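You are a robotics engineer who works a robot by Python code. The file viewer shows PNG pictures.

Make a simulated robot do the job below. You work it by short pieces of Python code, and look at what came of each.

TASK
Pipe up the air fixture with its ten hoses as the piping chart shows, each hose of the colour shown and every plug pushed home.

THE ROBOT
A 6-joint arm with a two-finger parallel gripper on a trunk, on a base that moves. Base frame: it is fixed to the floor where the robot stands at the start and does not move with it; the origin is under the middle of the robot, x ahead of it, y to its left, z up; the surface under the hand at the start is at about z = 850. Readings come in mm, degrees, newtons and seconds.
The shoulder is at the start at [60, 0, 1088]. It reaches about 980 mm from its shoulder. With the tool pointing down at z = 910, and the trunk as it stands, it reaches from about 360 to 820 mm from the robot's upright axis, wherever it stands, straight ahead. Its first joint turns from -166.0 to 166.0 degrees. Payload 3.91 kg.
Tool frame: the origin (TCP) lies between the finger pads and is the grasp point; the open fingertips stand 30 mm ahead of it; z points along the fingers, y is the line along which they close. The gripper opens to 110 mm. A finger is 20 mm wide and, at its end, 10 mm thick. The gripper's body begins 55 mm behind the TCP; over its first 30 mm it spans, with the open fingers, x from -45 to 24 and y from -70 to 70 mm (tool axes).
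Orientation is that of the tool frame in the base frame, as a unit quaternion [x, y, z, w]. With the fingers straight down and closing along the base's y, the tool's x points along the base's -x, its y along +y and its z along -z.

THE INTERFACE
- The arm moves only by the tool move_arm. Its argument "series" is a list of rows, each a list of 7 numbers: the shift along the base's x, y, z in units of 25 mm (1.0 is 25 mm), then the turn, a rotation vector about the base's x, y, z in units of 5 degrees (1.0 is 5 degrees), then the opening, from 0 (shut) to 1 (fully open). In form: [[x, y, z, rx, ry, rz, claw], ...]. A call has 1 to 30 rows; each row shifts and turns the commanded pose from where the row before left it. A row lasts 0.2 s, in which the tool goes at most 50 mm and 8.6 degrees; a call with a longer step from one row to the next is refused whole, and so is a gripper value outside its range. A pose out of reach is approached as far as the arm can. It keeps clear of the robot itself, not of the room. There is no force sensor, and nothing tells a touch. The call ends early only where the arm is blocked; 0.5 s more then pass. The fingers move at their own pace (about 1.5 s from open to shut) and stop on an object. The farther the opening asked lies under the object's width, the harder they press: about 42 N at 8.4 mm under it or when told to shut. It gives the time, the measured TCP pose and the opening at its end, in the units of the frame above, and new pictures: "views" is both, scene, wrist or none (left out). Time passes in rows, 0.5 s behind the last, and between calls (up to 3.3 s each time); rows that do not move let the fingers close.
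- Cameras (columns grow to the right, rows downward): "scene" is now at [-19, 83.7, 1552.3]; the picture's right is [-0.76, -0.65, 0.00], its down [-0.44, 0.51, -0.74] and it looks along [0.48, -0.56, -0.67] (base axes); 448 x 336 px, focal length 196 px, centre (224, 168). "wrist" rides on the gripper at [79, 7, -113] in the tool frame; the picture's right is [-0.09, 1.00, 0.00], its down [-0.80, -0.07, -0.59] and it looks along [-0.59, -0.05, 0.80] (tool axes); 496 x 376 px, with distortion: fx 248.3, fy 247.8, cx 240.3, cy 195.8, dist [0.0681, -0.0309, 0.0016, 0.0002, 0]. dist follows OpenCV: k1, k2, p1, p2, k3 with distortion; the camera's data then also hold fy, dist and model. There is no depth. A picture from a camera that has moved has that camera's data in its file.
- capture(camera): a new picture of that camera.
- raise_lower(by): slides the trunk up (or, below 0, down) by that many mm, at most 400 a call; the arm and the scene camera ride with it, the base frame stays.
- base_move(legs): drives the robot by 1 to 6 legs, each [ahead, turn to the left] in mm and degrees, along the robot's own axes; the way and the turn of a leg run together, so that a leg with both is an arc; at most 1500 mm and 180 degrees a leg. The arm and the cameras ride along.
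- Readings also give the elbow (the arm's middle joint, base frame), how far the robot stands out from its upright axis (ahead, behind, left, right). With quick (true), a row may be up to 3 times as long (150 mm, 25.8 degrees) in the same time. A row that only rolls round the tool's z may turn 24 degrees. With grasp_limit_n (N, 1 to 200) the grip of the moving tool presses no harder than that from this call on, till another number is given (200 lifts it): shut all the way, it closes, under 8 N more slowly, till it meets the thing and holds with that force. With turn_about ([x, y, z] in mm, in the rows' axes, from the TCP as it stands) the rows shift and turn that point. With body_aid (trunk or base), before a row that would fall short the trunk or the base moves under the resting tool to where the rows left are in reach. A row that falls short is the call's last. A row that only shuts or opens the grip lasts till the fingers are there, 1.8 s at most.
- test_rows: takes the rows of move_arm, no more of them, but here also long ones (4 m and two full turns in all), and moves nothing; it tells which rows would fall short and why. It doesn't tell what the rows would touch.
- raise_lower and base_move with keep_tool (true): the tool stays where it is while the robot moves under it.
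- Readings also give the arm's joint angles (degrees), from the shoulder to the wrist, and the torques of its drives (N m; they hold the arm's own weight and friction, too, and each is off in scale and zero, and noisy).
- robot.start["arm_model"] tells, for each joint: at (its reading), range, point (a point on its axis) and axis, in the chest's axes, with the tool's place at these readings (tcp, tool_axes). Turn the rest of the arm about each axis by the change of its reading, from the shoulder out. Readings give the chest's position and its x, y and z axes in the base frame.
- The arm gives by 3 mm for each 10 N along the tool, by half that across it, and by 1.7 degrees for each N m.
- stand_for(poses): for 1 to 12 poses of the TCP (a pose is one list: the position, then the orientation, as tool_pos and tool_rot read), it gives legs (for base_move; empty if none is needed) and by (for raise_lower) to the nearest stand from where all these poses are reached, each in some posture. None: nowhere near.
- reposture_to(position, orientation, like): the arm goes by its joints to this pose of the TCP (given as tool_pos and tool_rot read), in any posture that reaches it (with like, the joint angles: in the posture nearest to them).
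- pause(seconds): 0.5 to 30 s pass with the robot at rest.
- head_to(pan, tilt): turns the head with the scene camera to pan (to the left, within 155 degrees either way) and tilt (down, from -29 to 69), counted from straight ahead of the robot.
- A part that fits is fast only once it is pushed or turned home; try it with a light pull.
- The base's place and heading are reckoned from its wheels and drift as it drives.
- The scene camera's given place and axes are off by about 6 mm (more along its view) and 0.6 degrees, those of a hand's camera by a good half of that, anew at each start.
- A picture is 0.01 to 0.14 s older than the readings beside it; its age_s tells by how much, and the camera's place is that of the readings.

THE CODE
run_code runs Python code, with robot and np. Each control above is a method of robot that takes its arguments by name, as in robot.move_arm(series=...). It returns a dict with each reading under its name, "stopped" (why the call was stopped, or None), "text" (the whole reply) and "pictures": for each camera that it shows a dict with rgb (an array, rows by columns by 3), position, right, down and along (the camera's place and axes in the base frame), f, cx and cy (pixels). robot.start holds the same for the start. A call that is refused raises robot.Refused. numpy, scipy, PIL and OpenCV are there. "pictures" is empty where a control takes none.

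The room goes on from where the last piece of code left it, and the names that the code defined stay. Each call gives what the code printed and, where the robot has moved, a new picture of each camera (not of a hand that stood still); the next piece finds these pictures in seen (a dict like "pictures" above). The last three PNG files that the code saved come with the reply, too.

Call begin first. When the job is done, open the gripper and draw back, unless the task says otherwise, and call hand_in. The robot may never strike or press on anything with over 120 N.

Request:
begin()

```text
The code runs in /workdir/runs/start0.
time: 0.0
tool_pos: [438.4, -224.1, 1137.2]
tool_rot: [0.0, 1.0, 0.0, 0.0]
width: 110.0
joint angles: [30.7, 8.0, 0.0, 109.3, 0.0, 62.7, -30.7]
joint torques: [-0.47, -12.99, 0.2, -8.49, 0.05, 0.12, -0.08]
elbow: [136.8, -48.1, 1478.3]
trunk travel left (down, up): [-513.0, 97.0]
robot x, y, heading: [3.2, 0.6, -0.2]
stands out: [493.0, 260.0, 263.0, 294.0]
chest position: [-0.3, -1.6, 1087.8]
chest axes: [[1.0, 0.0, -0.0001], [0.0, 1.0, 0.0], [0.0001, 0.0, 1.0]]
head pan, tilt: [-49.2, 42.3]
at 0 s; pictures: scene, wrist
```

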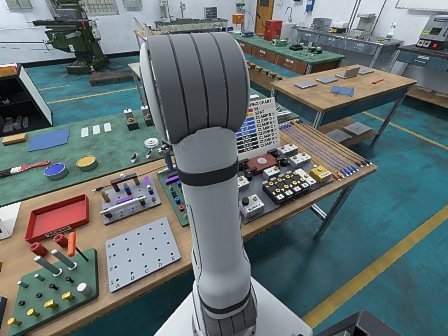

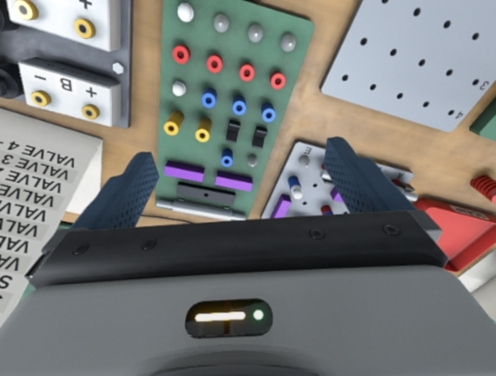

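```python
import json
for k,v in robot.start.items():
    if k!='pictures': print(k, v)
for c,p in robot.start['pictures'].items():
    print(c,{k:v for k,v in p.items() if k!='rgb'})
from PIL import Image
im=Image.fromarray(robot.start['pictures']['scene']['rgb']).resize((1344,1008),Image.LANCZOS); im.save('s.png')
import os; print(os.getcwd(), os.listdir('.'))
```

```text
stopped None
text time: 0.0
tool_pos: [438.4, -224.1, 1137.2]
tool_rot: [0.0, 1.0, 0.0, 0.0]
width: 110.0
joint angles: [30.7, 8.0, 0.0, 109.3, 0.0, 62.7, -30.7]
joint torques: [-0.47, -12.99, 0.2, -8.49, 0.05, 0.12, -0.08]
elbow: [136.8, -48.1, 1478.3]
trunk travel left (down, up): [-513.0, 97.0]
robot x, y, heading: [3.2, 0.6, -0.2]
stands out: [493.0, 260.0, 263.0, 294.0]
chest position: [-0.3, -1.6, 1087.8]
chest axes: [[1.0, 0.0, -0.0001], [0.0, 1.0, 0.0], [0.0001, 0.0, 1.0]]
head pan, tilt: [-49.2, 42.3]
time 0.0
tool_pos [438.4, -224.1, 1137.2]
tool_rot [0.0, 1.0, 0.0, 0.0]
width 110.0
joint angles [30.7, 8.0, 0.0, 109.3, 0.0, 62.7, -30.7]
joint torques [-0.47, -12.99, 0.2, -8.49, 0.05, 0.12, -0.08]
elbow [136.8, -48.1, 1478.3]
trunk travel left (down, up) [-513.0, 97.0]
robot x, y, heading [3.2, 0.6, -0.2]
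stands out [493.0, 260.0, 263.0, 294.0]
chest position [-0.3, -1.6, 1087.8]
chest axes [[1.0, 0.0, -0.0001], [0.0, 1.0, 0.0], [0.0001, 0.0, 1.0]]
head pan, tilt [-49.2, 42.3]
arm_model {'at': [30.68, 7.96, 0.0, 109.33, 0.0, 62.69, -30.69], 'range': [[-164.0, 164.0], [-84.0, 118.0], [0.0, 0.0], [2.0, 147.0], [-164.0, 164.0], [-115.0, 115.0], [-172.0, 172.0]], 'point': [[59.9, 0.0, -159.8], [59.9, 0.0, 0.2], [74.2, -8.5, 119.0], [139.7, -47.4, 391.1], [245.1, -109.9, 370.4], [437.4, -224.0, 255.0], [437.4, -224.0, 185.0]], 'axis': [[0.0001, 0.0, -1.0], [0.5102, 0.86, 0.0], [0.0, 0.0, 0.0], [0.5102, 0.86, 0.0], [0.7643, -0.4534, -0.4585], [0.5103, 0.86, 0.0001], [0.0003, 0.0, -1.0]], 'slides': [False, False, False, False, False, False, False], 'tcp': [437.5, -224.0, 50.0], 'tool_axes': [[-1.0, -0.0001, -0.0003], [-0.0001, 1.0, 0.0], [0.0003, 0.0, -1.0]]}
scene {'position': array([ -19. ,   83.7, 1552.3]), 'right': array([-7.564e-01, -6.541e-01,  1.000e-04]), 'down': array([-0.44  ,  0.5087, -0.74  ]), 'along': array([ 0.484 , -0.5598, -0.6726]), 'f': 196.3, 'cx': 224.0, 'cy': 168.0, 'age_s': 0.052}
wrist {'position': array([ 359.5, -217.5, 1250.1]), 'right': array([8.830e-02, 9.961e-01, 1.000e-04]), 'down': array([ 0.8005, -0.071 ,  0.5951]), 'along': array([ 0.5928, -0.0524, -0.8036]), 'f': 248.3, 'cx': 240.3, 'cy': 195.8, 'fy': 247.8, 'dist': array([ 0.0681, -0.0309,  0.0016,  0.0002,  0.    ]), 'model': 'radial', 'age_s': 0.05}
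/workdir/runs/start0 ['now.json', '.link', '.new', '.mark', 's.png', '.shown', 'printed.txt', 'pics']
at 0 s; pictures: s.png
```

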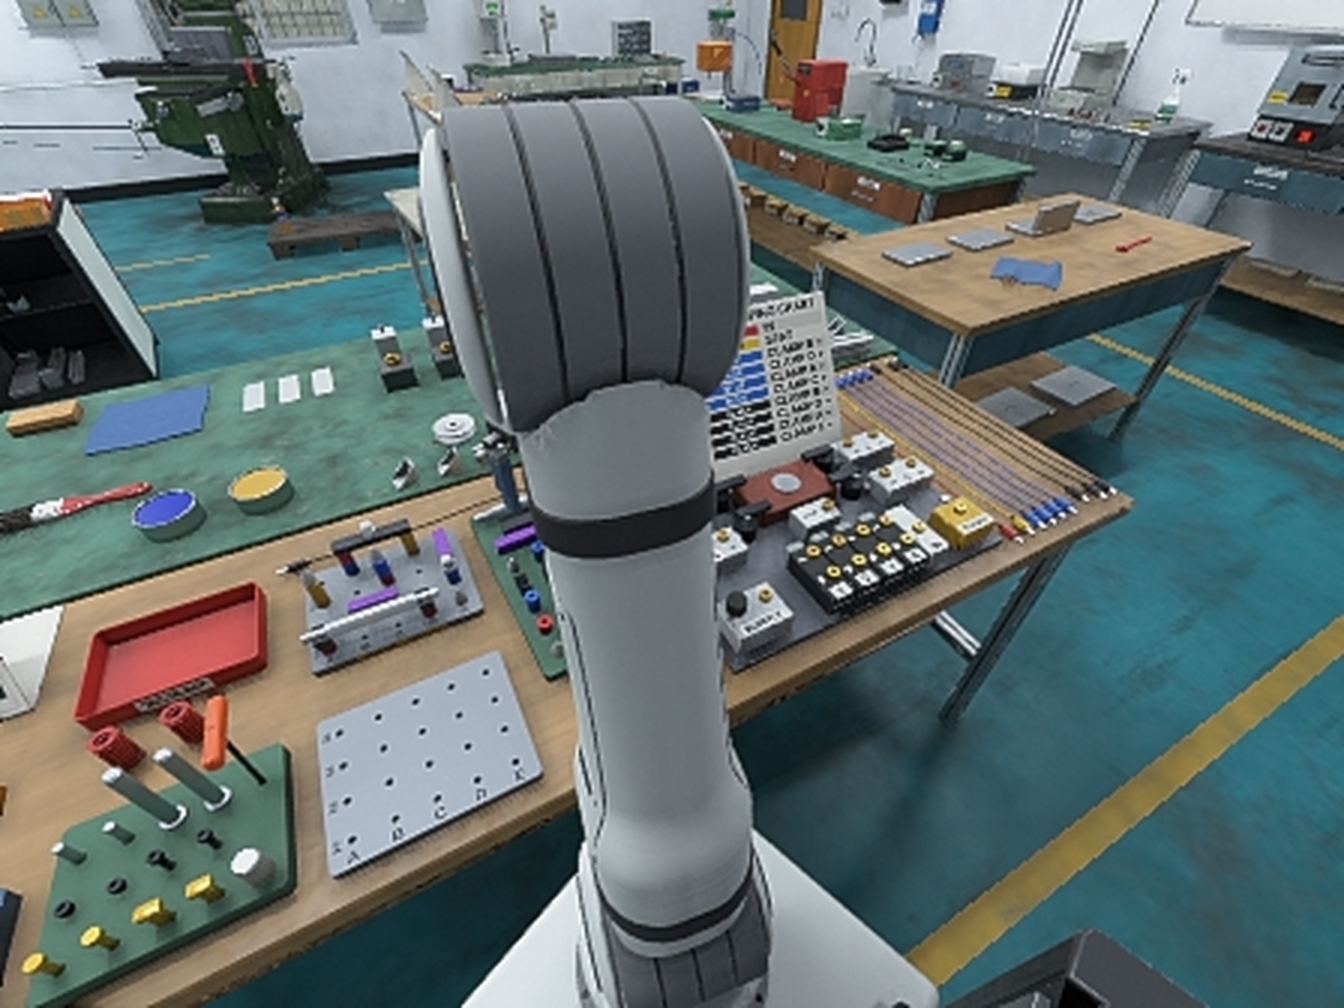

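```python
import cv2
from scipy.spatial.transform import Rotation as Rot
from PIL import Image, ImageDraw
def ray(p,u,v):
    if 'dist' in p:
        K=np.array([[p['f'],0,p['cx']],[0,p['fy'],p['cy']],[0,0,1]])
        x,y=cv2.undistortPointsIter(np.array([[[u,v]]],float),K,np.array(p['dist']),None,None,(3,50,1e-9))[0,0]
    else:
        x,y=(u-p['cx'])/p['f'],(v-p['cy'])/p['f']
    d=x*np.array(p['right'])+y*np.array(p['down'])+np.array(p['along'])
    return np.array(p['position']),d/np.linalg.norm(d)
def onz(p,u,v,z):
    o,d=ray(p,u,v); return o+d*(z-o[2])/d[2]
def proj(p,X):
    X=np.atleast_2d(np.array(X,float))-p['position']
    x=X@p['right'];y=X@p['down'];z=X@p['along']
    x=x/z;y=y/z
    if 'dist' in p:
        k1,k2,p1,p2,k3=p['dist']; r2=x*x+y*y; s=1+k1*r2+k2*r2*r2
        x,y=x*s+2*p1*x*y+p2*(r2+2*x*x), y*s+p1*(r2+2*y*y)+2*p2*x*y
        return np.c_[p['f']*x+p['cx'],p['fy']*y+p['cy']]
    return np.c_[p['f']*x+p['cx'],p['f']*y+p['cy']]
np.set_printoptions(precision=1,suppress=True,linewidth=150)
p=robot.start['pictures']['scene']
for n,(u,v) in dict(edgeL=(200,990),edgeM=(740,720),cornerR=(1132,502),cornerRB=(900,358),plateFL=(735,672),plateFR=(1000,540),chartBR=(842,440),hoseF=(1015,540),hoseF2=(1112,492),hoseB=(895,365)).items():
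    print(n,onz(p,u/3,v/3,850))
```

```text
edgeL [378.9 294.  850. ]
edgeM [ 156.  -250.1  850. ]
cornerR [ -129.4 -1040.4   850. ]
cornerRB [  412.1 -1264.8   850. ]
plateFL [ 201.6 -301.5  850. ]
plateFR [  16.  -790.1  850. ]
chartBR [ 352.8 -869.7  850. ]
hoseF [  -2.8 -806.4  850. ]
hoseF2 [  -96.1 -1047.4   850. ]
hoseB [  406.2 -1224.7   850. ]
at 0 s; pictures: none, as the robot has not moved
```

```python
ims=[]
H={}
for pan,tilt in [(-100,50),(-150,55),(150,55),(20,60)]:
    r=robot.head_to(pan=pan,tilt=tilt); H[pan]=r['pictures']['scene']; ims.append(r['pictures']['scene']['rgb'])
im=np.vstack([np.hstack(ims[:2]),np.hstack(ims[2:])])
Image.fromarray(im).resize((1792,1344),Image.LANCZOS).save('s.png')
```

```text
at 10 s; pictures: scene, wrist, s.png
```

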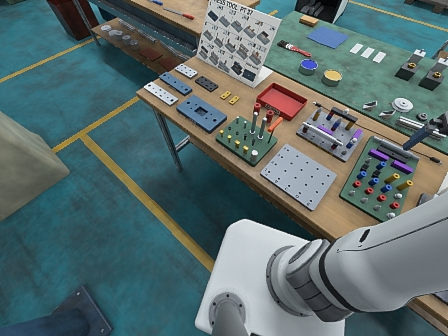

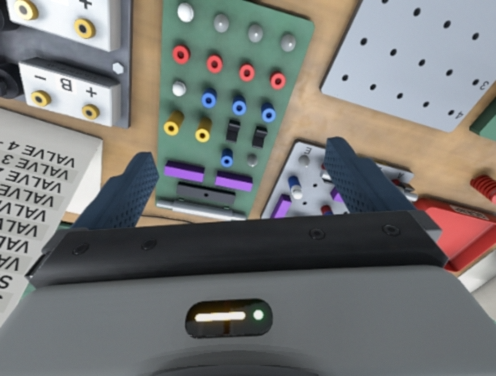

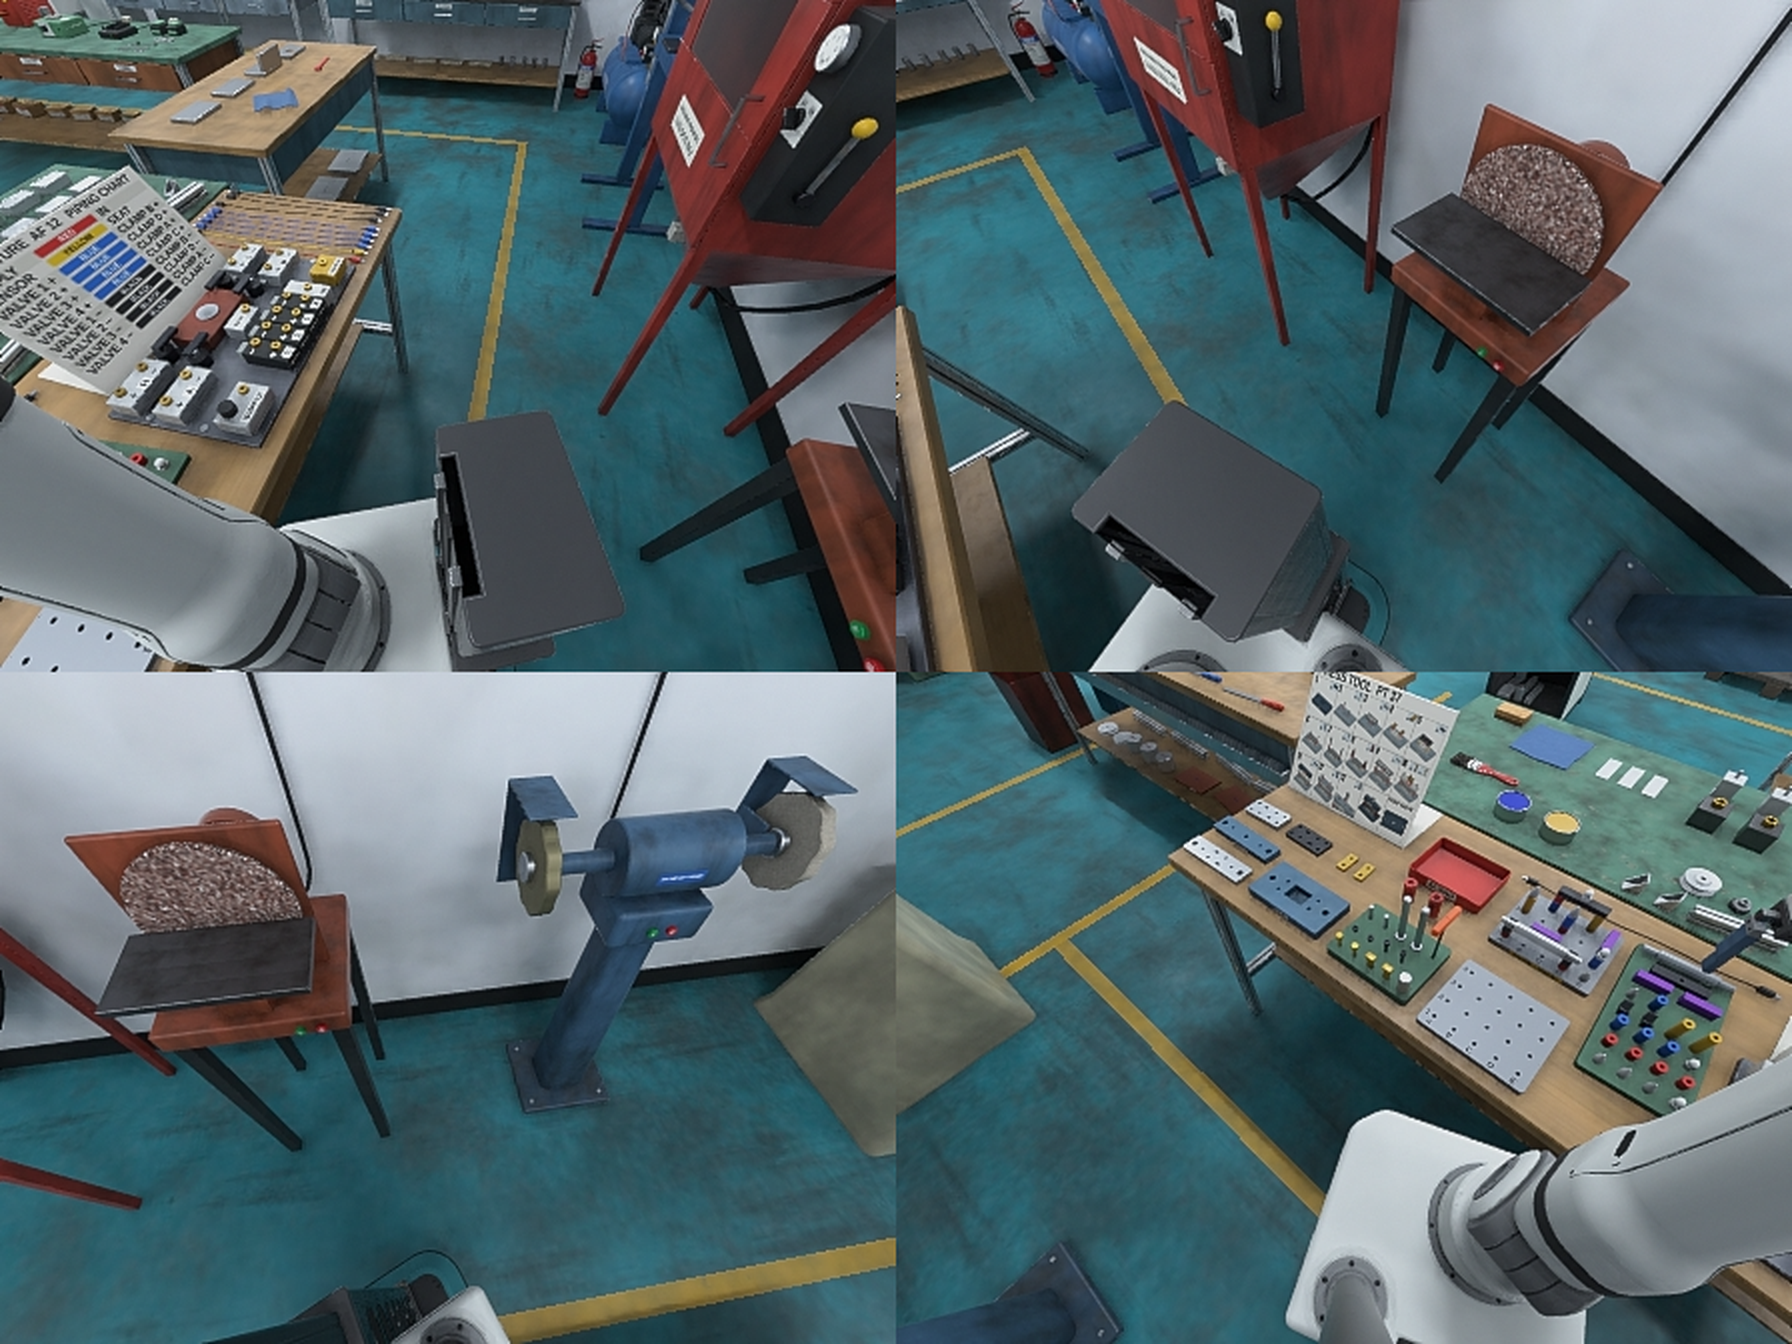

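```python
th=np.radians(-20.5)
A=np.array([np.cos(th),np.sin(th),0]);B=np.array([-np.sin(th),np.cos(th),0])
def ab(X): return np.array([X@A,X@B,X[2]])
p=H[-100]
for n,(u,v,z) in dict(redleg=(603,412,0),redleg2=(596,294,0),redleg3=(730,434,0),sanderleg=(645,557,0),tleg=(405,372,0),corner=(402,208,850),edge=(262,515,850),yl=(478,420,0),yl2=(522,146,0),plFL=(258,447,860),plBL=(110,420,860),plFR=(350,270,860)).items():
    print(n,ab(onz(p,u/2,v/2,z)))
p=H[-150]
for n,(u,v,z) in dict(redleg=(1285,343,0),sanderleg=(1382,413,0),sanderleg2=(1440,478,0),sandertop=(1395,233,950),sandertop2=(1530,333,950),tleg=(1085,458,0),gr=(1570,620,0),coltop=(1172,402,1300)).items():
    print(n,ab(onz(p,(u-896)/2,v/2,z)))
p=H[20]
for n,(u,v,z) in dict(tleg=(1258,1015,0),corner=(1170,860,850),edge=(1560,1150,850),).items():
    print(n,ab(onz(p,(u-896)/2,(v-672)/2,z)))
Image.fromarray(H[-100]['rgb'][70:240,0:210]).resize((1260,1020),Image.LANCZOS).save('s.png')
```

```text
redleg [-624.4 -930.1    0. ]
redleg2 [ -634.8 -1689.8     0. ]
redleg3 [-1146.2  -921.      0. ]
sanderleg [-730.7 -373.9    0. ]
tleg [ 287.1 -977.4    0. ]
corner [  236.  -1026.2   850. ]
edge [229.3 -96.6 850. ]
yl [ -88.2 -790.5    0. ]
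yl2 [ -108.4 -3448.9     0. ]
plFL [ 288.2 -202.2  860. ]
plBL [ 594.  -200.8  860. ]
plFR [ 290.3 -701.8  860. ]
redleg [-614.6 -921.5    0. ]
sanderleg [-727.9 -369.9    0. ]
sanderleg2 [-718.4  -33.8    0. ]
sandertop [-697.8 -405.6  950. ]
sandertop2 [-699.1  -50.6  950. ]
tleg [ 299.9 -969.2    0. ]
gr [-710.9  527.     0. ]
coltop [-156.4 -102.1 1300. ]
tleg [321.4 997.9   0. ]
corner [ 267.7 1031.4  850. ]
edge [251.3 -33.6 850. ]
at 10 s; pictures: s.png
```

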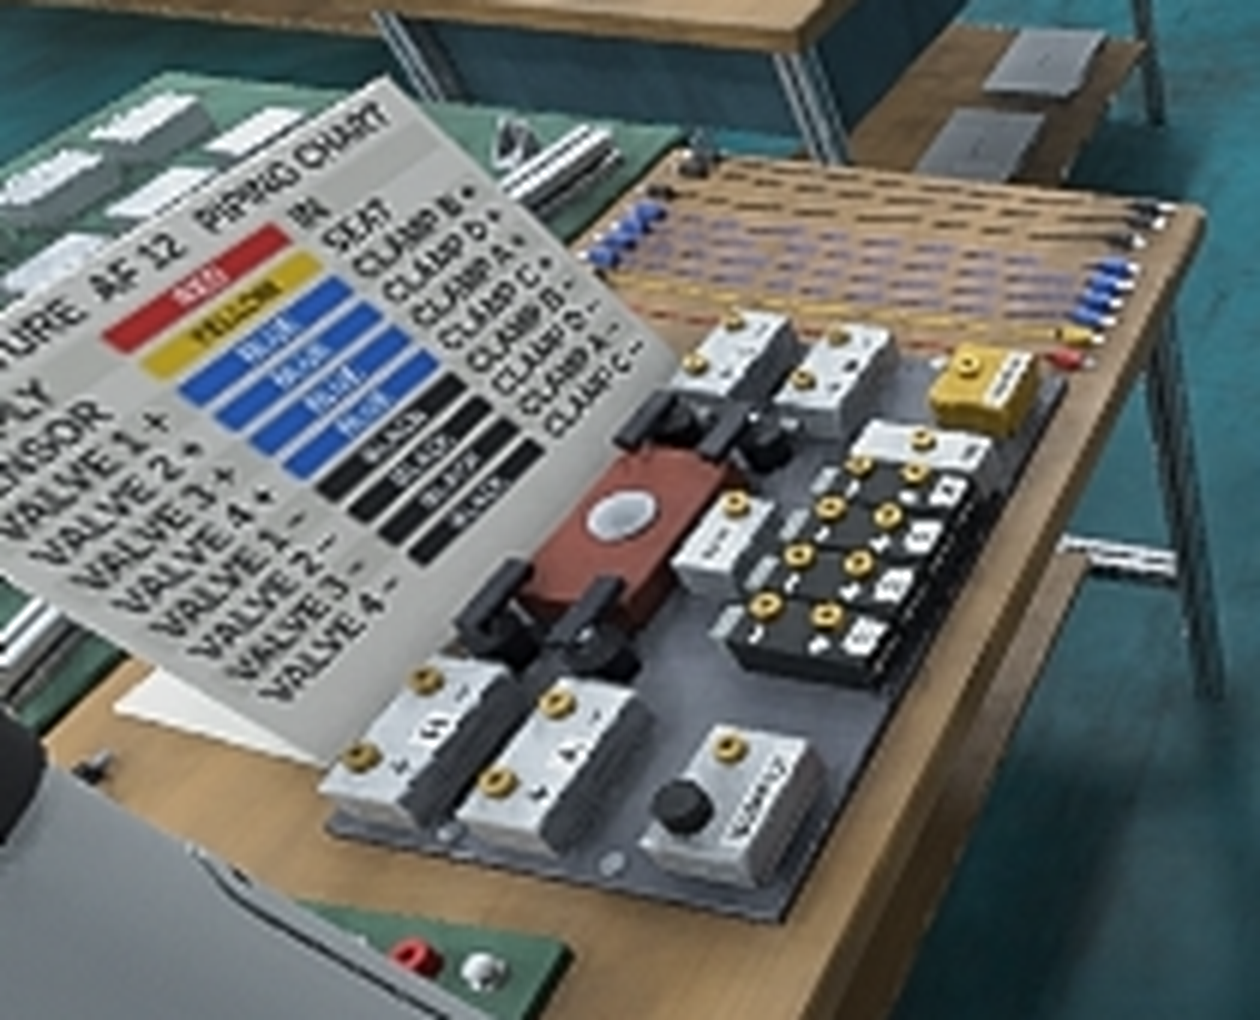

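```python
robot.head_to(pan=-20,tilt=55)
r=robot.base_move(legs=[[-90,-20],[0,-90.5]]); print(r['text'])
```

```text
time: 17.2
tool_pos: [-412.2, -344.2, 1137.5]
tool_rot: [0.805, 0.593, 0.002, 0.0]
width: 110.0
joint angles: [30.8, 8.1, 0.0, 109.2, 0.1, 62.8, -30.8]
joint torques: [-0.36, -12.93, 0.14, -8.5, 0.08, 0.13, -0.07]
elbow: [-155.9, -110.5, 1479.3]
trunk travel left (down, up): [-513.0, 97.0]
robot x, y, heading: [-67.0, 8.9, -107.1]
stands out: [494.0, 260.0, 263.0, 295.0]
chest position: [-66.3, 7.2, 1088.6]
chest axes: [[-0.2958, -0.9552, -0.0006], [0.9552, -0.2958, -0.0001], [-0.0001, -0.0007, 1.0]]
head pan, tilt: [-19.9, 54.9]
at 17 s; pictures: scene, wrist
```

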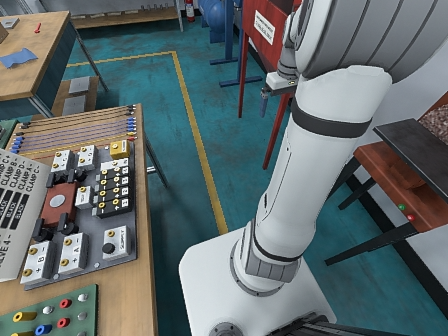

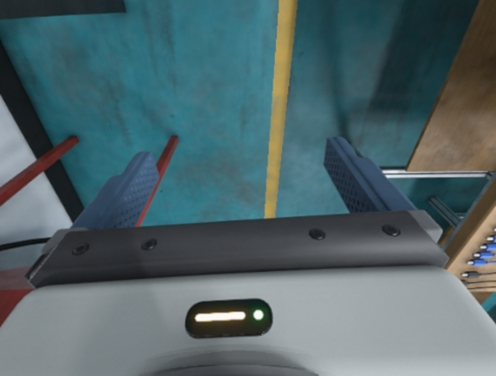

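```python
p=seen['scene']
for n,(u,v,z) in dict(e1=(143,105,850),e2=(157,330,850),plFL=(137,258,860),plFR=(133,143,860),plBL=(20,286,860)).items():
    X=onz(p,u,v,z);print(n,X,ab(X))
print(ab(np.array([-67,8.9,0])))
r=robot.base_move(legs=[[0,-3.5],[580,0]]); print(r['text'])
```

```text
e1 [ -136.9 -1013.1   850. ] [ 226.5 -996.8  850. ]
e2 [229.3 -90.9 850. ] [246.6  -4.8 850. ]
plFL [ 198.3 -290.1  860. ] [ 287.3 -202.3  860. ]
plFR [  17.  -766.8  860. ] [ 284.4 -712.3  860. ]
plBL [ 504.1 -425.7  860. ] [ 621.2 -222.2  860. ]
[-65.9 -15.1   0. ]
time: 22.0
tool_pos: [-647.7, -859.1, 1139.1]
tool_rot: [0.826, 0.564, 0.0, 0.0]
width: 110.0
joint angles: [30.8, 8.0, 0.0, 109.1, 0.0, 62.9, -30.8]
joint torques: [-0.32, -13.2, -0.05, -8.22, 0.16, -0.03, -0.11]
elbow: [-374.2, -642.6, 1479.7]
trunk travel left (down, up): [-513.0, 97.0]
robot x, y, heading: [-277.6, -531.8, -111.3]
stands out: [493.0, 260.0, 263.0, 295.0]
chest position: [-278.0, -531.9, 1087.9]
chest axes: [[-0.3635, -0.9316, 0.0004], [0.9316, -0.3635, 0.0], [0.0002, 0.0004, 1.0]]
head pan, tilt: [-19.9, 54.9]
at 22 s; pictures: scene, wrist
```

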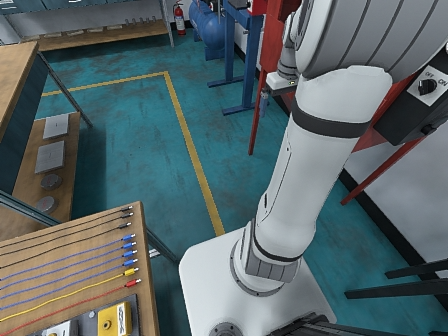

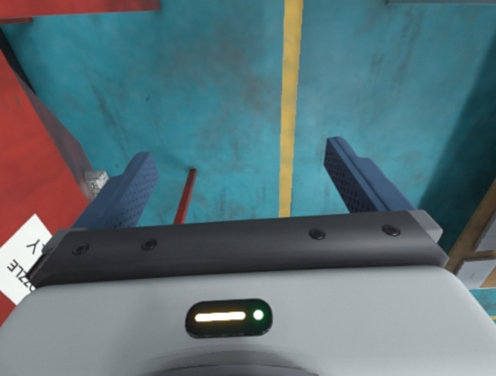

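```python
r=robot.head_to(pan=85,tilt=52); p=r['pictures']['scene']; S1=p
print({k:v for k,v in p.items() if k!='rgb'})
Image.fromarray(p['rgb']).resize((1792,1344),Image.LANCZOS).save('s.png')
```

```text
{'position': array([ -40.3, -550.5, 1538. ]), 'right': array([-0.4, -0.9, -0. ]), 'down': array([-0.7,  0.3, -0.6]), 'along': array([ 0.6, -0.3, -0.8]), 'f': 196.3, 'cx': 224.0, 'cy': 168.0, 'age_s': 0.031}
at 24 s; pictures: scene, wrist, s.png
```

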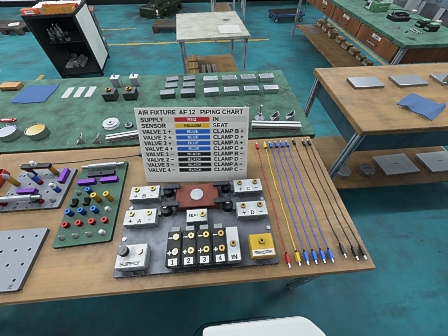

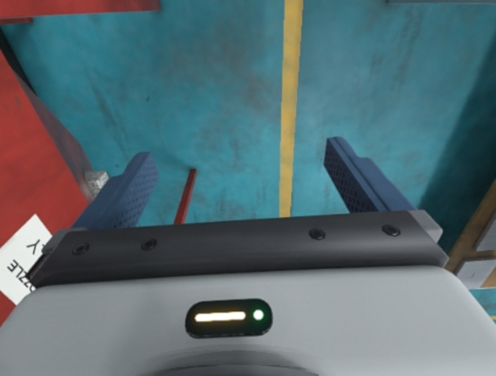

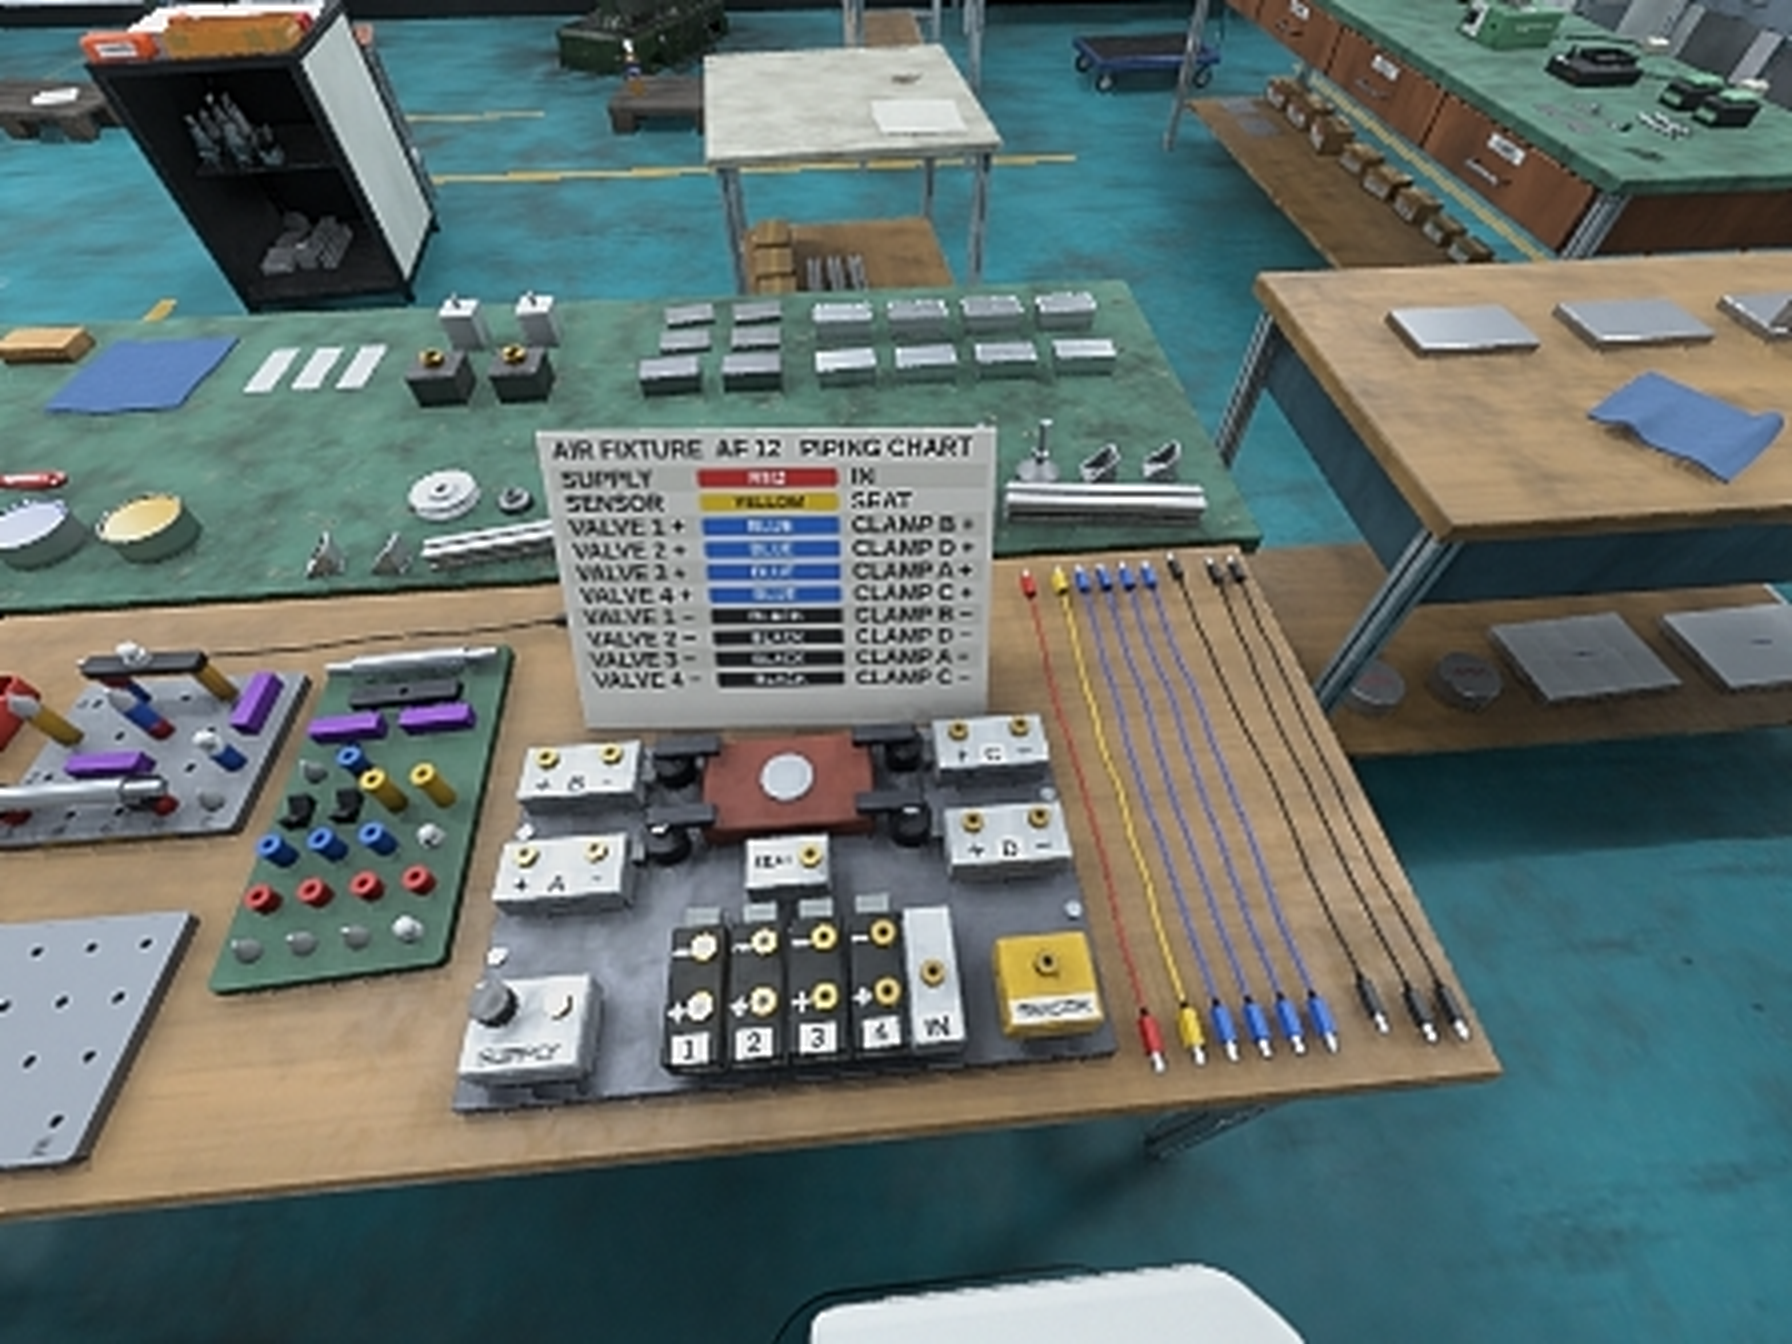

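```python
p=S1
for n,(u,v,z) in dict(e1=(1500,1072,850),e2=(0,1212,850),backR=(1240,547,850),backL=(0,620,850),plFL=(455,1110,860),plFR=(1115,1050,860),chartBL=(586,728,860),chartBR=(988,716,860),blk=(565,620,855),redF=(1150,1030,857),redB=(1028,587,857),blkF=(1448,1005,857),blkB=(1235,570,857)).items():
    X=onz(p,u/4,v/4,z);print(n,X,ab(X))
r=robot.base_move(legs=[[0,90]]); print(r['text'])
r=robot.head_to(pan=-10,tilt=50)
```

```text
e1 [ -134.  -1039.8   850. ] [  238.7 -1020.9   850. ]
e2 [283.6  12.4 850. ] [261.3 110.9 850. ]
backR [  427.1 -1268.1   850. ] [  844.2 -1038.2   850. ]
backL [974.7 118.7 850. ] [871.4 452.5 850. ]
plFL [ 202.6 -295.1  860. ] [ 293.1 -205.5  860. ]
plFR [  14.1 -771.8  860. ] [ 283.5 -718.   860. ]
chartBL [ 509.8 -463.7  860. ] [ 639.9 -255.8  860. ]
chartBR [ 338.1 -845.1  860. ] [ 612.7 -673.2  860. ]
blk [ 676.1 -475.2  855. ] [ 799.7 -208.3  855. ]
redF [  14.  -807.1  857. ] [ 295.8 -751.1  857. ]
redB [ 481.2 -985.   857. ] [ 795.6 -754.1  857. ]
blkF [  -79.5 -1039.9   857. ] [  289.7 -1001.9   857. ]
blkB [  393.4 -1227.4   857. ] [  798.4 -1011.9   857. ]
time: 28.9
tool_pos: [37.3, -920.7, 1138.8]
tool_rot: [0.187, 0.982, 0.0, -0.001]
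width: 110.0
joint angles: [30.6, 8.0, 0.0, 109.2, -0.1, 63.0, -30.6]
joint torques: [-0.49, -13.15, 0.08, -8.28, 0.12, -0.01, -0.11]
elbow: [-175.3, -646.2, 1478.9]
trunk travel left (down, up): [-513.0, 97.0]
robot x, y, heading: [-284.0, -551.2, -21.6]
stands out: [493.0, 260.0, 263.0, 294.0]
chest position: [-287.3, -553.3, 1088.2]
chest axes: [[0.9293, -0.3693, 0.0003], [0.3693, 0.9293, -0.0003], [-0.0001, 0.0004, 1.0]]
head pan, tilt: [85.1, 52.1]
at 31 s; pictures: scene, wrist
```

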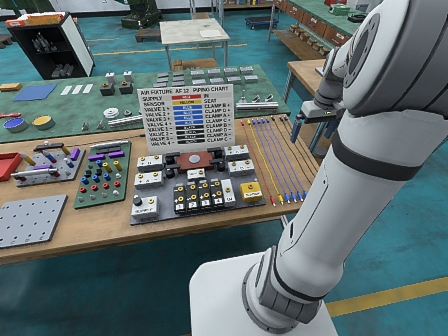

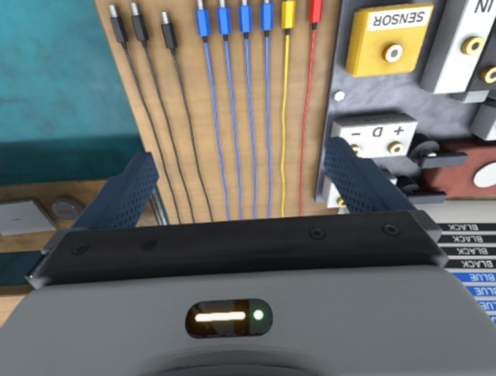

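```python
lib = r'''
import numpy as np, cv2, pickle
from scipy.spatial.transform import Rotation as Rot, Slerp
from PIL import Image, ImageDraw
TH=np.radians(-21.6)
RT=Rot.from_rotvec([0,0,TH]).as_matrix()   # table -> base
ST={}
def upd(r):
    ST['r']=r
    ST['pos']=RT.T@np.array(r['tool_pos']); ST['R']=RT.T@Rot.from_quat(r['tool_rot']).as_matrix()
    ST['w']=r['width']; ST['q']=np.array(r['joint angles']); ST['tq']=np.array(r['joint torques'])
    ST['chest']=RT.T@np.array(r['chest position']); ST['cR']=RT.T@np.array(r['chest axes']).T
    return r
def tp(p):
    q=dict(p)
    for k in ('position','right','down','along'): q[k]=RT.T@np.array(p[k])
    q['tpos']=ST['pos'].copy(); q['tR']=ST['R'].copy(); q['w']=ST['w']
    return q
def cap(cam='wrist'):
    r=robot.capture(camera=cam); return tp(r['pictures'][cam])
def resync():
    ST['cpos']=ST['pos'].copy(); ST['cRot']=ST['R'].copy()
def ori(az,tilt,roll=0):
    # roll=0: camera (tool +x) on side -h, where h=(cos az, sin az); tilt>0: fingers point toward +h (camera low); 
    R0=np.array([[-1,0,0],[0,1,0],[0,0,-1.]])
    return Rot.from_euler('z',az,degrees=True).as_matrix()@Rot.from_euler('y',-tilt,degrees=True).as_matrix()@R0@Rot.from_euler('z',roll,degrees=True).as_matrix()
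def rows_to(p0,R0,p1,R1,claw,step=40,astep=7.5):
    d=np.array(p1,float)-p0; rv=Rot.from_matrix(R1@R0.T).as_rotvec(degrees=True)
    n=int(max(1,np.ceil(np.linalg.norm(d)/step-1e-6),np.ceil(np.linalg.norm(rv)/astep-1e-6)))
    return [list(RT@d/n/25)+list(RT@rv/n/5)+[claw] for i in range(n)]
def path(wps,w=None,step=40,astep=7.5,hold=0,test=False,**kw):
    if w is not None and not test: ST['claw']=min(1,max(0,w/110))
    claw=ST['claw']; p,R=ST['cpos'],ST['cRot']; rows=[]
    for wp in wps:
        p1=p if wp[0] is None else np.array(wp[0],float); R1=R if (len(wp)<2 or wp[1] is None) else wp[1]
        rows+=rows_to(p,R,p1,R1,claw,wp[2] if len(wp)>2 else step,astep); p,R=p1,R1
    rows+=[[0]*6+[claw]]*hold
    rows=[[float(x) for x in r] for r in rows]
    if test: return rows
    for i in range(0,len(rows),30):
        r=upd(robot.move_arm(series=rows[i:i+30],**kw))
        if r['stopped'] or 'short' in r['text']:
            print('STOPPED',r['stopped'],r['text']); resync(); ST['ok']=False; return r
    ST['cpos'],ST['cRot']=p.copy(),R.copy(); ST['ok']=True
    return r
def go(p=None,R=None,**kw): return path([(p,R)],**kw)
def rel(d,**kw): return go(ST['cpos']+np.array(d,float),**kw)
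def grip(w,**kw):
    ST['claw']=min(1,max(0,w/110)); return upd(robot.move_arm(series=[[0,0,0,0,0,0,ST['claw']]],**kw))
def stat():
    e=ST['pos']-ST['cpos']; er=Rot.from_matrix(ST['R']@ST['cRot'].T).as_rotvec(degrees=True)
    print('pos',ST['pos'],'err',e,er,'w',ST['w'],'q',ST['q'],'t',ST['r']['time'])
def save(im,name,s=1):
    if isinstance(im,dict): im=im['rgb']
    I=Image.fromarray(np.ascontiguousarray(im))
    if s!=1: I=I.resize((int(I.width*s),int(I.height*s)),Image.BICUBIC)
    I.save(name)
def crop(p,u0,v0,u1,v1,s=4,pts=None,grid=20):
    I=Image.fromarray(p['rgb']).crop((u0,v0,u1,v1)).resize(((u1-u0)*s,(v1-v0)*s),Image.BICUBIC); D=ImageDraw.Draw(I)
    if grid:
        for u in range(-(-u0//grid)*grid,u1,grid): D.line([((u-u0+.5)*s,0),((u-u0+.5)*s,8)],fill=(255,0,255)); D.text(((u-u0+.5)*s+2,8),str(u),fill=(255,0,255))
        for v in range(-(-v0//grid)*grid,v1,grid): D.line([(0,(v-v0+.5)*s),(8,(v-v0+.5)*s)],fill=(255,0,255)); D.text((10,(v-v0+.5)*s-5),str(v),fill=(255,0,255))
    if pts is not None:
        for u,v in pts:
            x,y=(u-u0+.5)*s,(v-v0+.5)*s; D.line([(x-5,y),(x+5,y)],fill=(0,255,0)); D.line([(x,y-5),(x,y+5)],fill=(0,255,0))
    return np.array(I)
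AM=robot.start['arm_model']
_J=[0,1,3,4,5,6]
def fk(q,pts=False):
    R=np.eye(3);t=np.zeros(3);P=[];AX=[]
    for j in _J:
        ax=np.array(AM['axis'][j]);ax=ax/np.linalg.norm(ax);pt=np.array(AM['point'][j])
        P.append(R@pt+t);AX.append(R@ax)
        Rj=cv2.Rodrigues(ax*np.radians(q[j]-AM['at'][j]))[0]
        t=R@(pt-Rj@pt)+t; R=R@Rj
    p=R@np.array(AM['tcp'])+t; Rt=R@np.array(AM['tool_axes']).T
    cR,c=ST['cR'],ST['chest']
    if pts: return cR@p+c,cR@Rt,np.array(P)@cR.T+c,np.array(AX)@cR.T
    return cR@p+c,cR@Rt
def ik(p,R,q0=None,it=60):
    q=np.array(ST['q'] if q0 is None else q0,float)
    for i in range(it):
        p0,R0,P,AX=fk(q,True)
        e=np.r_[np.array(p)-p0,200*cv2.Rodrigues(R@R0.T)[0].ravel()]
        if np.linalg.norm(e)<0.3: break
        Jm=np.vstack([np.cross(AX,p0-P).T,200*AX.T])
        dq=np.linalg.solve(Jm.T@Jm+20*np.eye(6),Jm.T@e); m=np.abs(dq).max()
        if m>0.3: dq*=0.3/m
        q[_J]+=np.degrees(dq)
    lim=np.array(AM['range']); marg=np.minimum(q-lim[:,0],lim[:,1]-q)[_J].min()
    return q,np.linalg.norm(e),marg
def simpath(wps,q0=None,p0=None,R0=None,verbose=True):
    q=np.array(ST['q'] if q0 is None else q0,float); p=ST['cpos'] if p0 is None else np.array(p0,float); R=ST['cRot'] if R0 is None else R0
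    worst=1e9;we=0;mj=0
    for wp in wps:
        p1=p if wp[0] is None else np.array(wp[0],float); R1=R if (len(wp)<2 or wp[1] is None) else wp[1]
        rv=Rot.from_matrix(R1@R.T).as_rotvec(); n=int(max(1,np.ceil(np.linalg.norm(p1-p)/30),np.ceil(np.linalg.norm(rv)/0.1)))
        for i in range(1,n+1):
            qn,e,m=ik(p+(p1-p)*i/n,Rot.from_rotvec(rv*i/n).as_matrix()@R,q); mj=max(mj,np.abs(qn-q).max()); q=qn; worst=min(worst,m); we=max(we,e)
        p,R=p1,R1
        if verbose: print('  wp',p,'q',q,'margin %.0f err %.1f jump %.0f'%(worst,we,mj))
    return q,worst,we,mj
'''
open('lib.py','w').write(lib); exec(lib)
upd(r); resync(); ST['claw']=1.0; stat(); print(ST['chest'], fk(ST['q']))
simpath([([370,-800,960],ori(0,0))])
go([370,-800,960],ori(0,0)); stat()
W1=cap(); save(W1['rgb'][::-1,::-1],'w.png',3)
```

```text
pos [ 374.2 -842.3 1138.5] err [0. 0. 0.] [0. 0. 0.] w 110.0 q [ 30.6   8.    0.  109.2  -0.1  63.  -30.6] t 31.0
[ -63.1 -620.5 1088.1] (array([ 374.2, -844.3, 1138.5]), array([[-1., -0., -0.],
       [-0.,  1.,  0.],
       [ 0.,  0., -1.]]))
  wp [ 370. -800.  960.] q [ 25.7  20.4   0.  125.4  -0.   34.2 -25.7] margin 22 err 0.0 jump 4
pos [ 367.7 -799.1  960.3] err [-2.3  0.9  0.3] [-0.   0.1  0. ] w 110.0 q [ 25.7  20.4   0.  125.5  -0.3  34.3 -25.5] t 32.4
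at 32 s; pictures: scene, wrist, w.png
```

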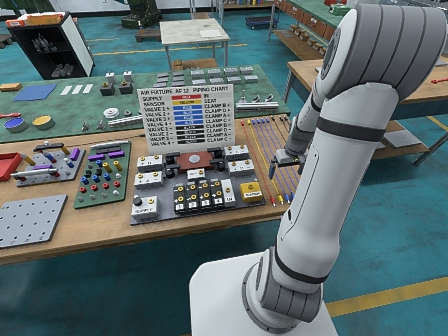

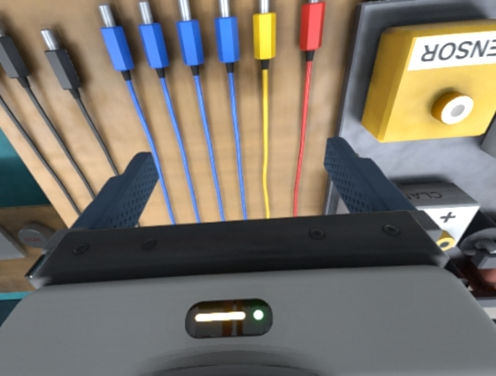

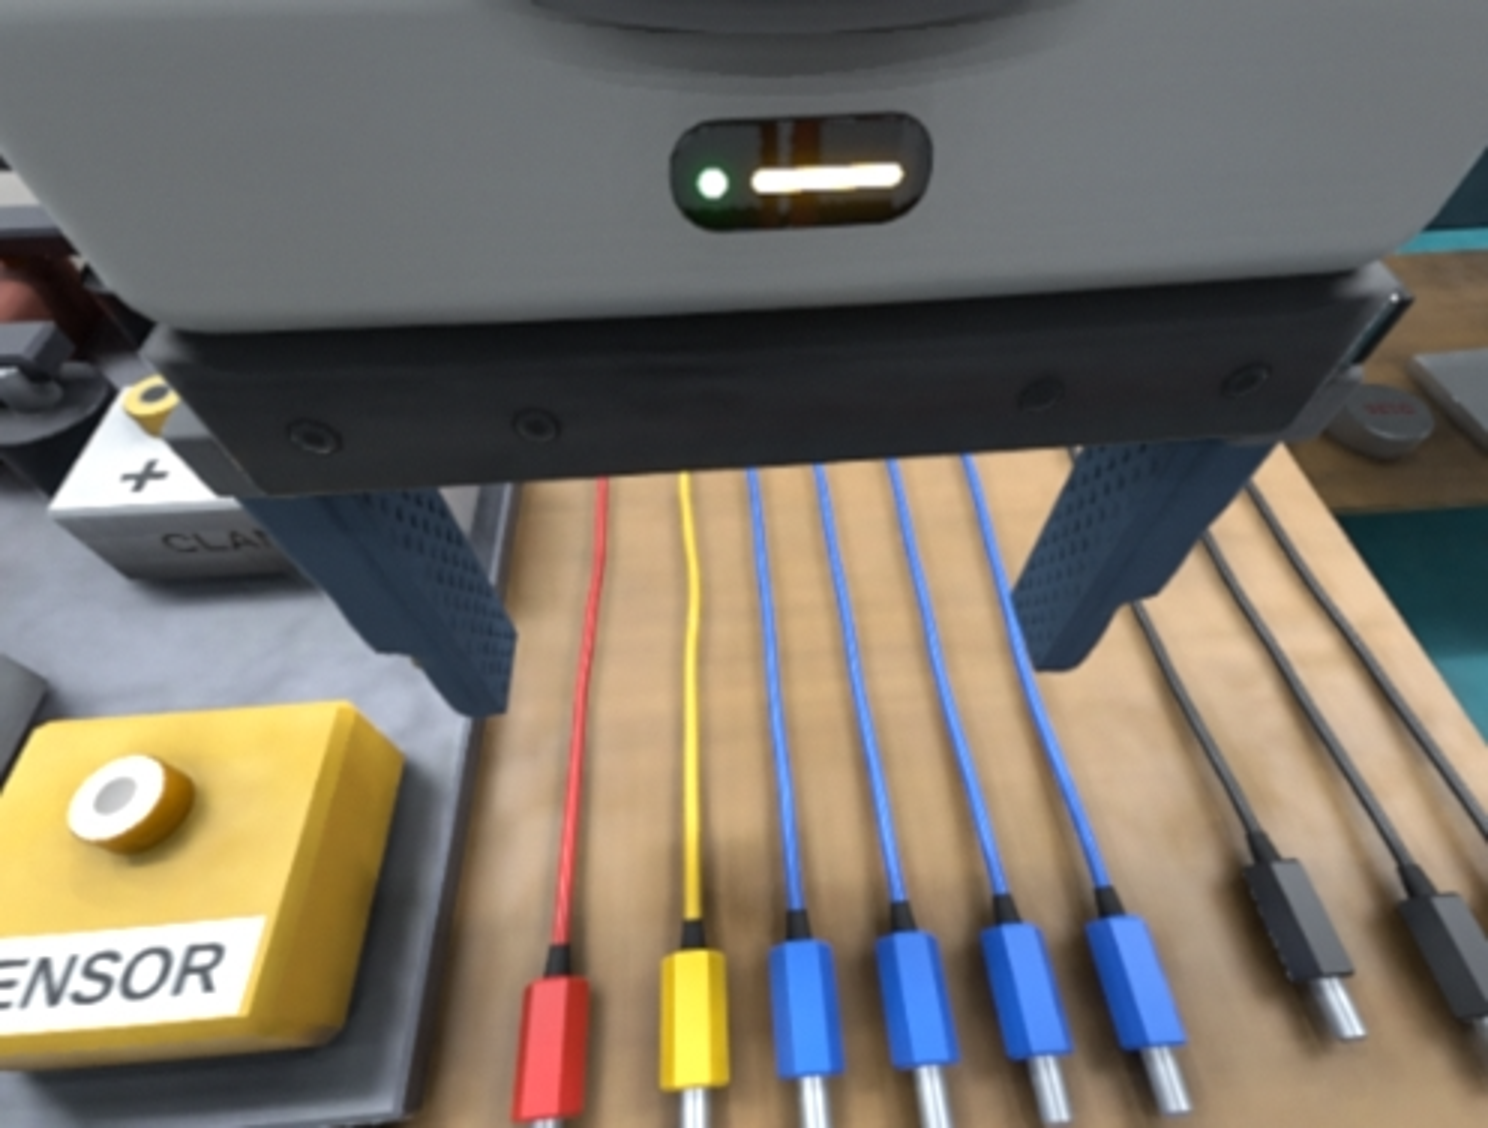

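```python
V=[]
poses=[([400,-620,1020],ori(0,0)),([400,-460,1020],ori(0,0)),([400,-300,1020],ori(0,0))]
simpath(poses)
rel([0,0,60])
for P_,R_ in poses:
    go(P_,R_,hold=2); stat(); V.append(cap())
    print('fk',fk(ST['q'])[0]-ST['pos'],ST['chest'])
save(np.vstack([v['rgb'][:240][::-1,::-1] for v in V]),'w.png',2.5)
```

```text
wp [ 400. -620. 1020.] q [ -0.1  12.6   0.  124.5   0.   42.9   0.1] margin 20 err 0.0 jump 4
  wp [ 400. -460. 1020.] q [-21.7  16.2   0.  119.3   0.   44.6  21.7] margin 20 err 0.0 jump 4
  wp [ 400. -300. 1020.] q [-38.5  25.6   0.  104.2   0.   50.2  38.4] margin 20 err 0.0 jump 4
pos [ 400.4 -618.4 1019.7] err [ 0.4  1.6 -0.3] [-0.2  0.2  0. ] w 110.0 q [ -0.2  12.6   0.  124.4  -0.2  43.2   0.3] t 34.7
fk [-0.  -0.9  0.8] [ -63. -620. 1088.]
pos [ 399.8 -459.5 1020.2] err [-0.2  0.5  0.2] [-0.2  0.2  0. ] w 110.0 q [-21.7  16.1   0.  119.2   0.   44.9  21.7] t 36.1
fk [ 0.2 -0.3  0.4] [ -62.8 -619.9 1088. ]
pos [ 400.  -301.9 1021. ] err [ 0.  -1.9  1. ] [-0.2  0.2  0. ] w 110.0 q [-38.2  25.5   0.  104.4   0.1  50.4  38.2] t 37.4
fk [ 0.5 -0.5 -1.4] [ -62.8 -619.9 1088. ]
at 37 s; pictures: scene, wrist, w.png
```

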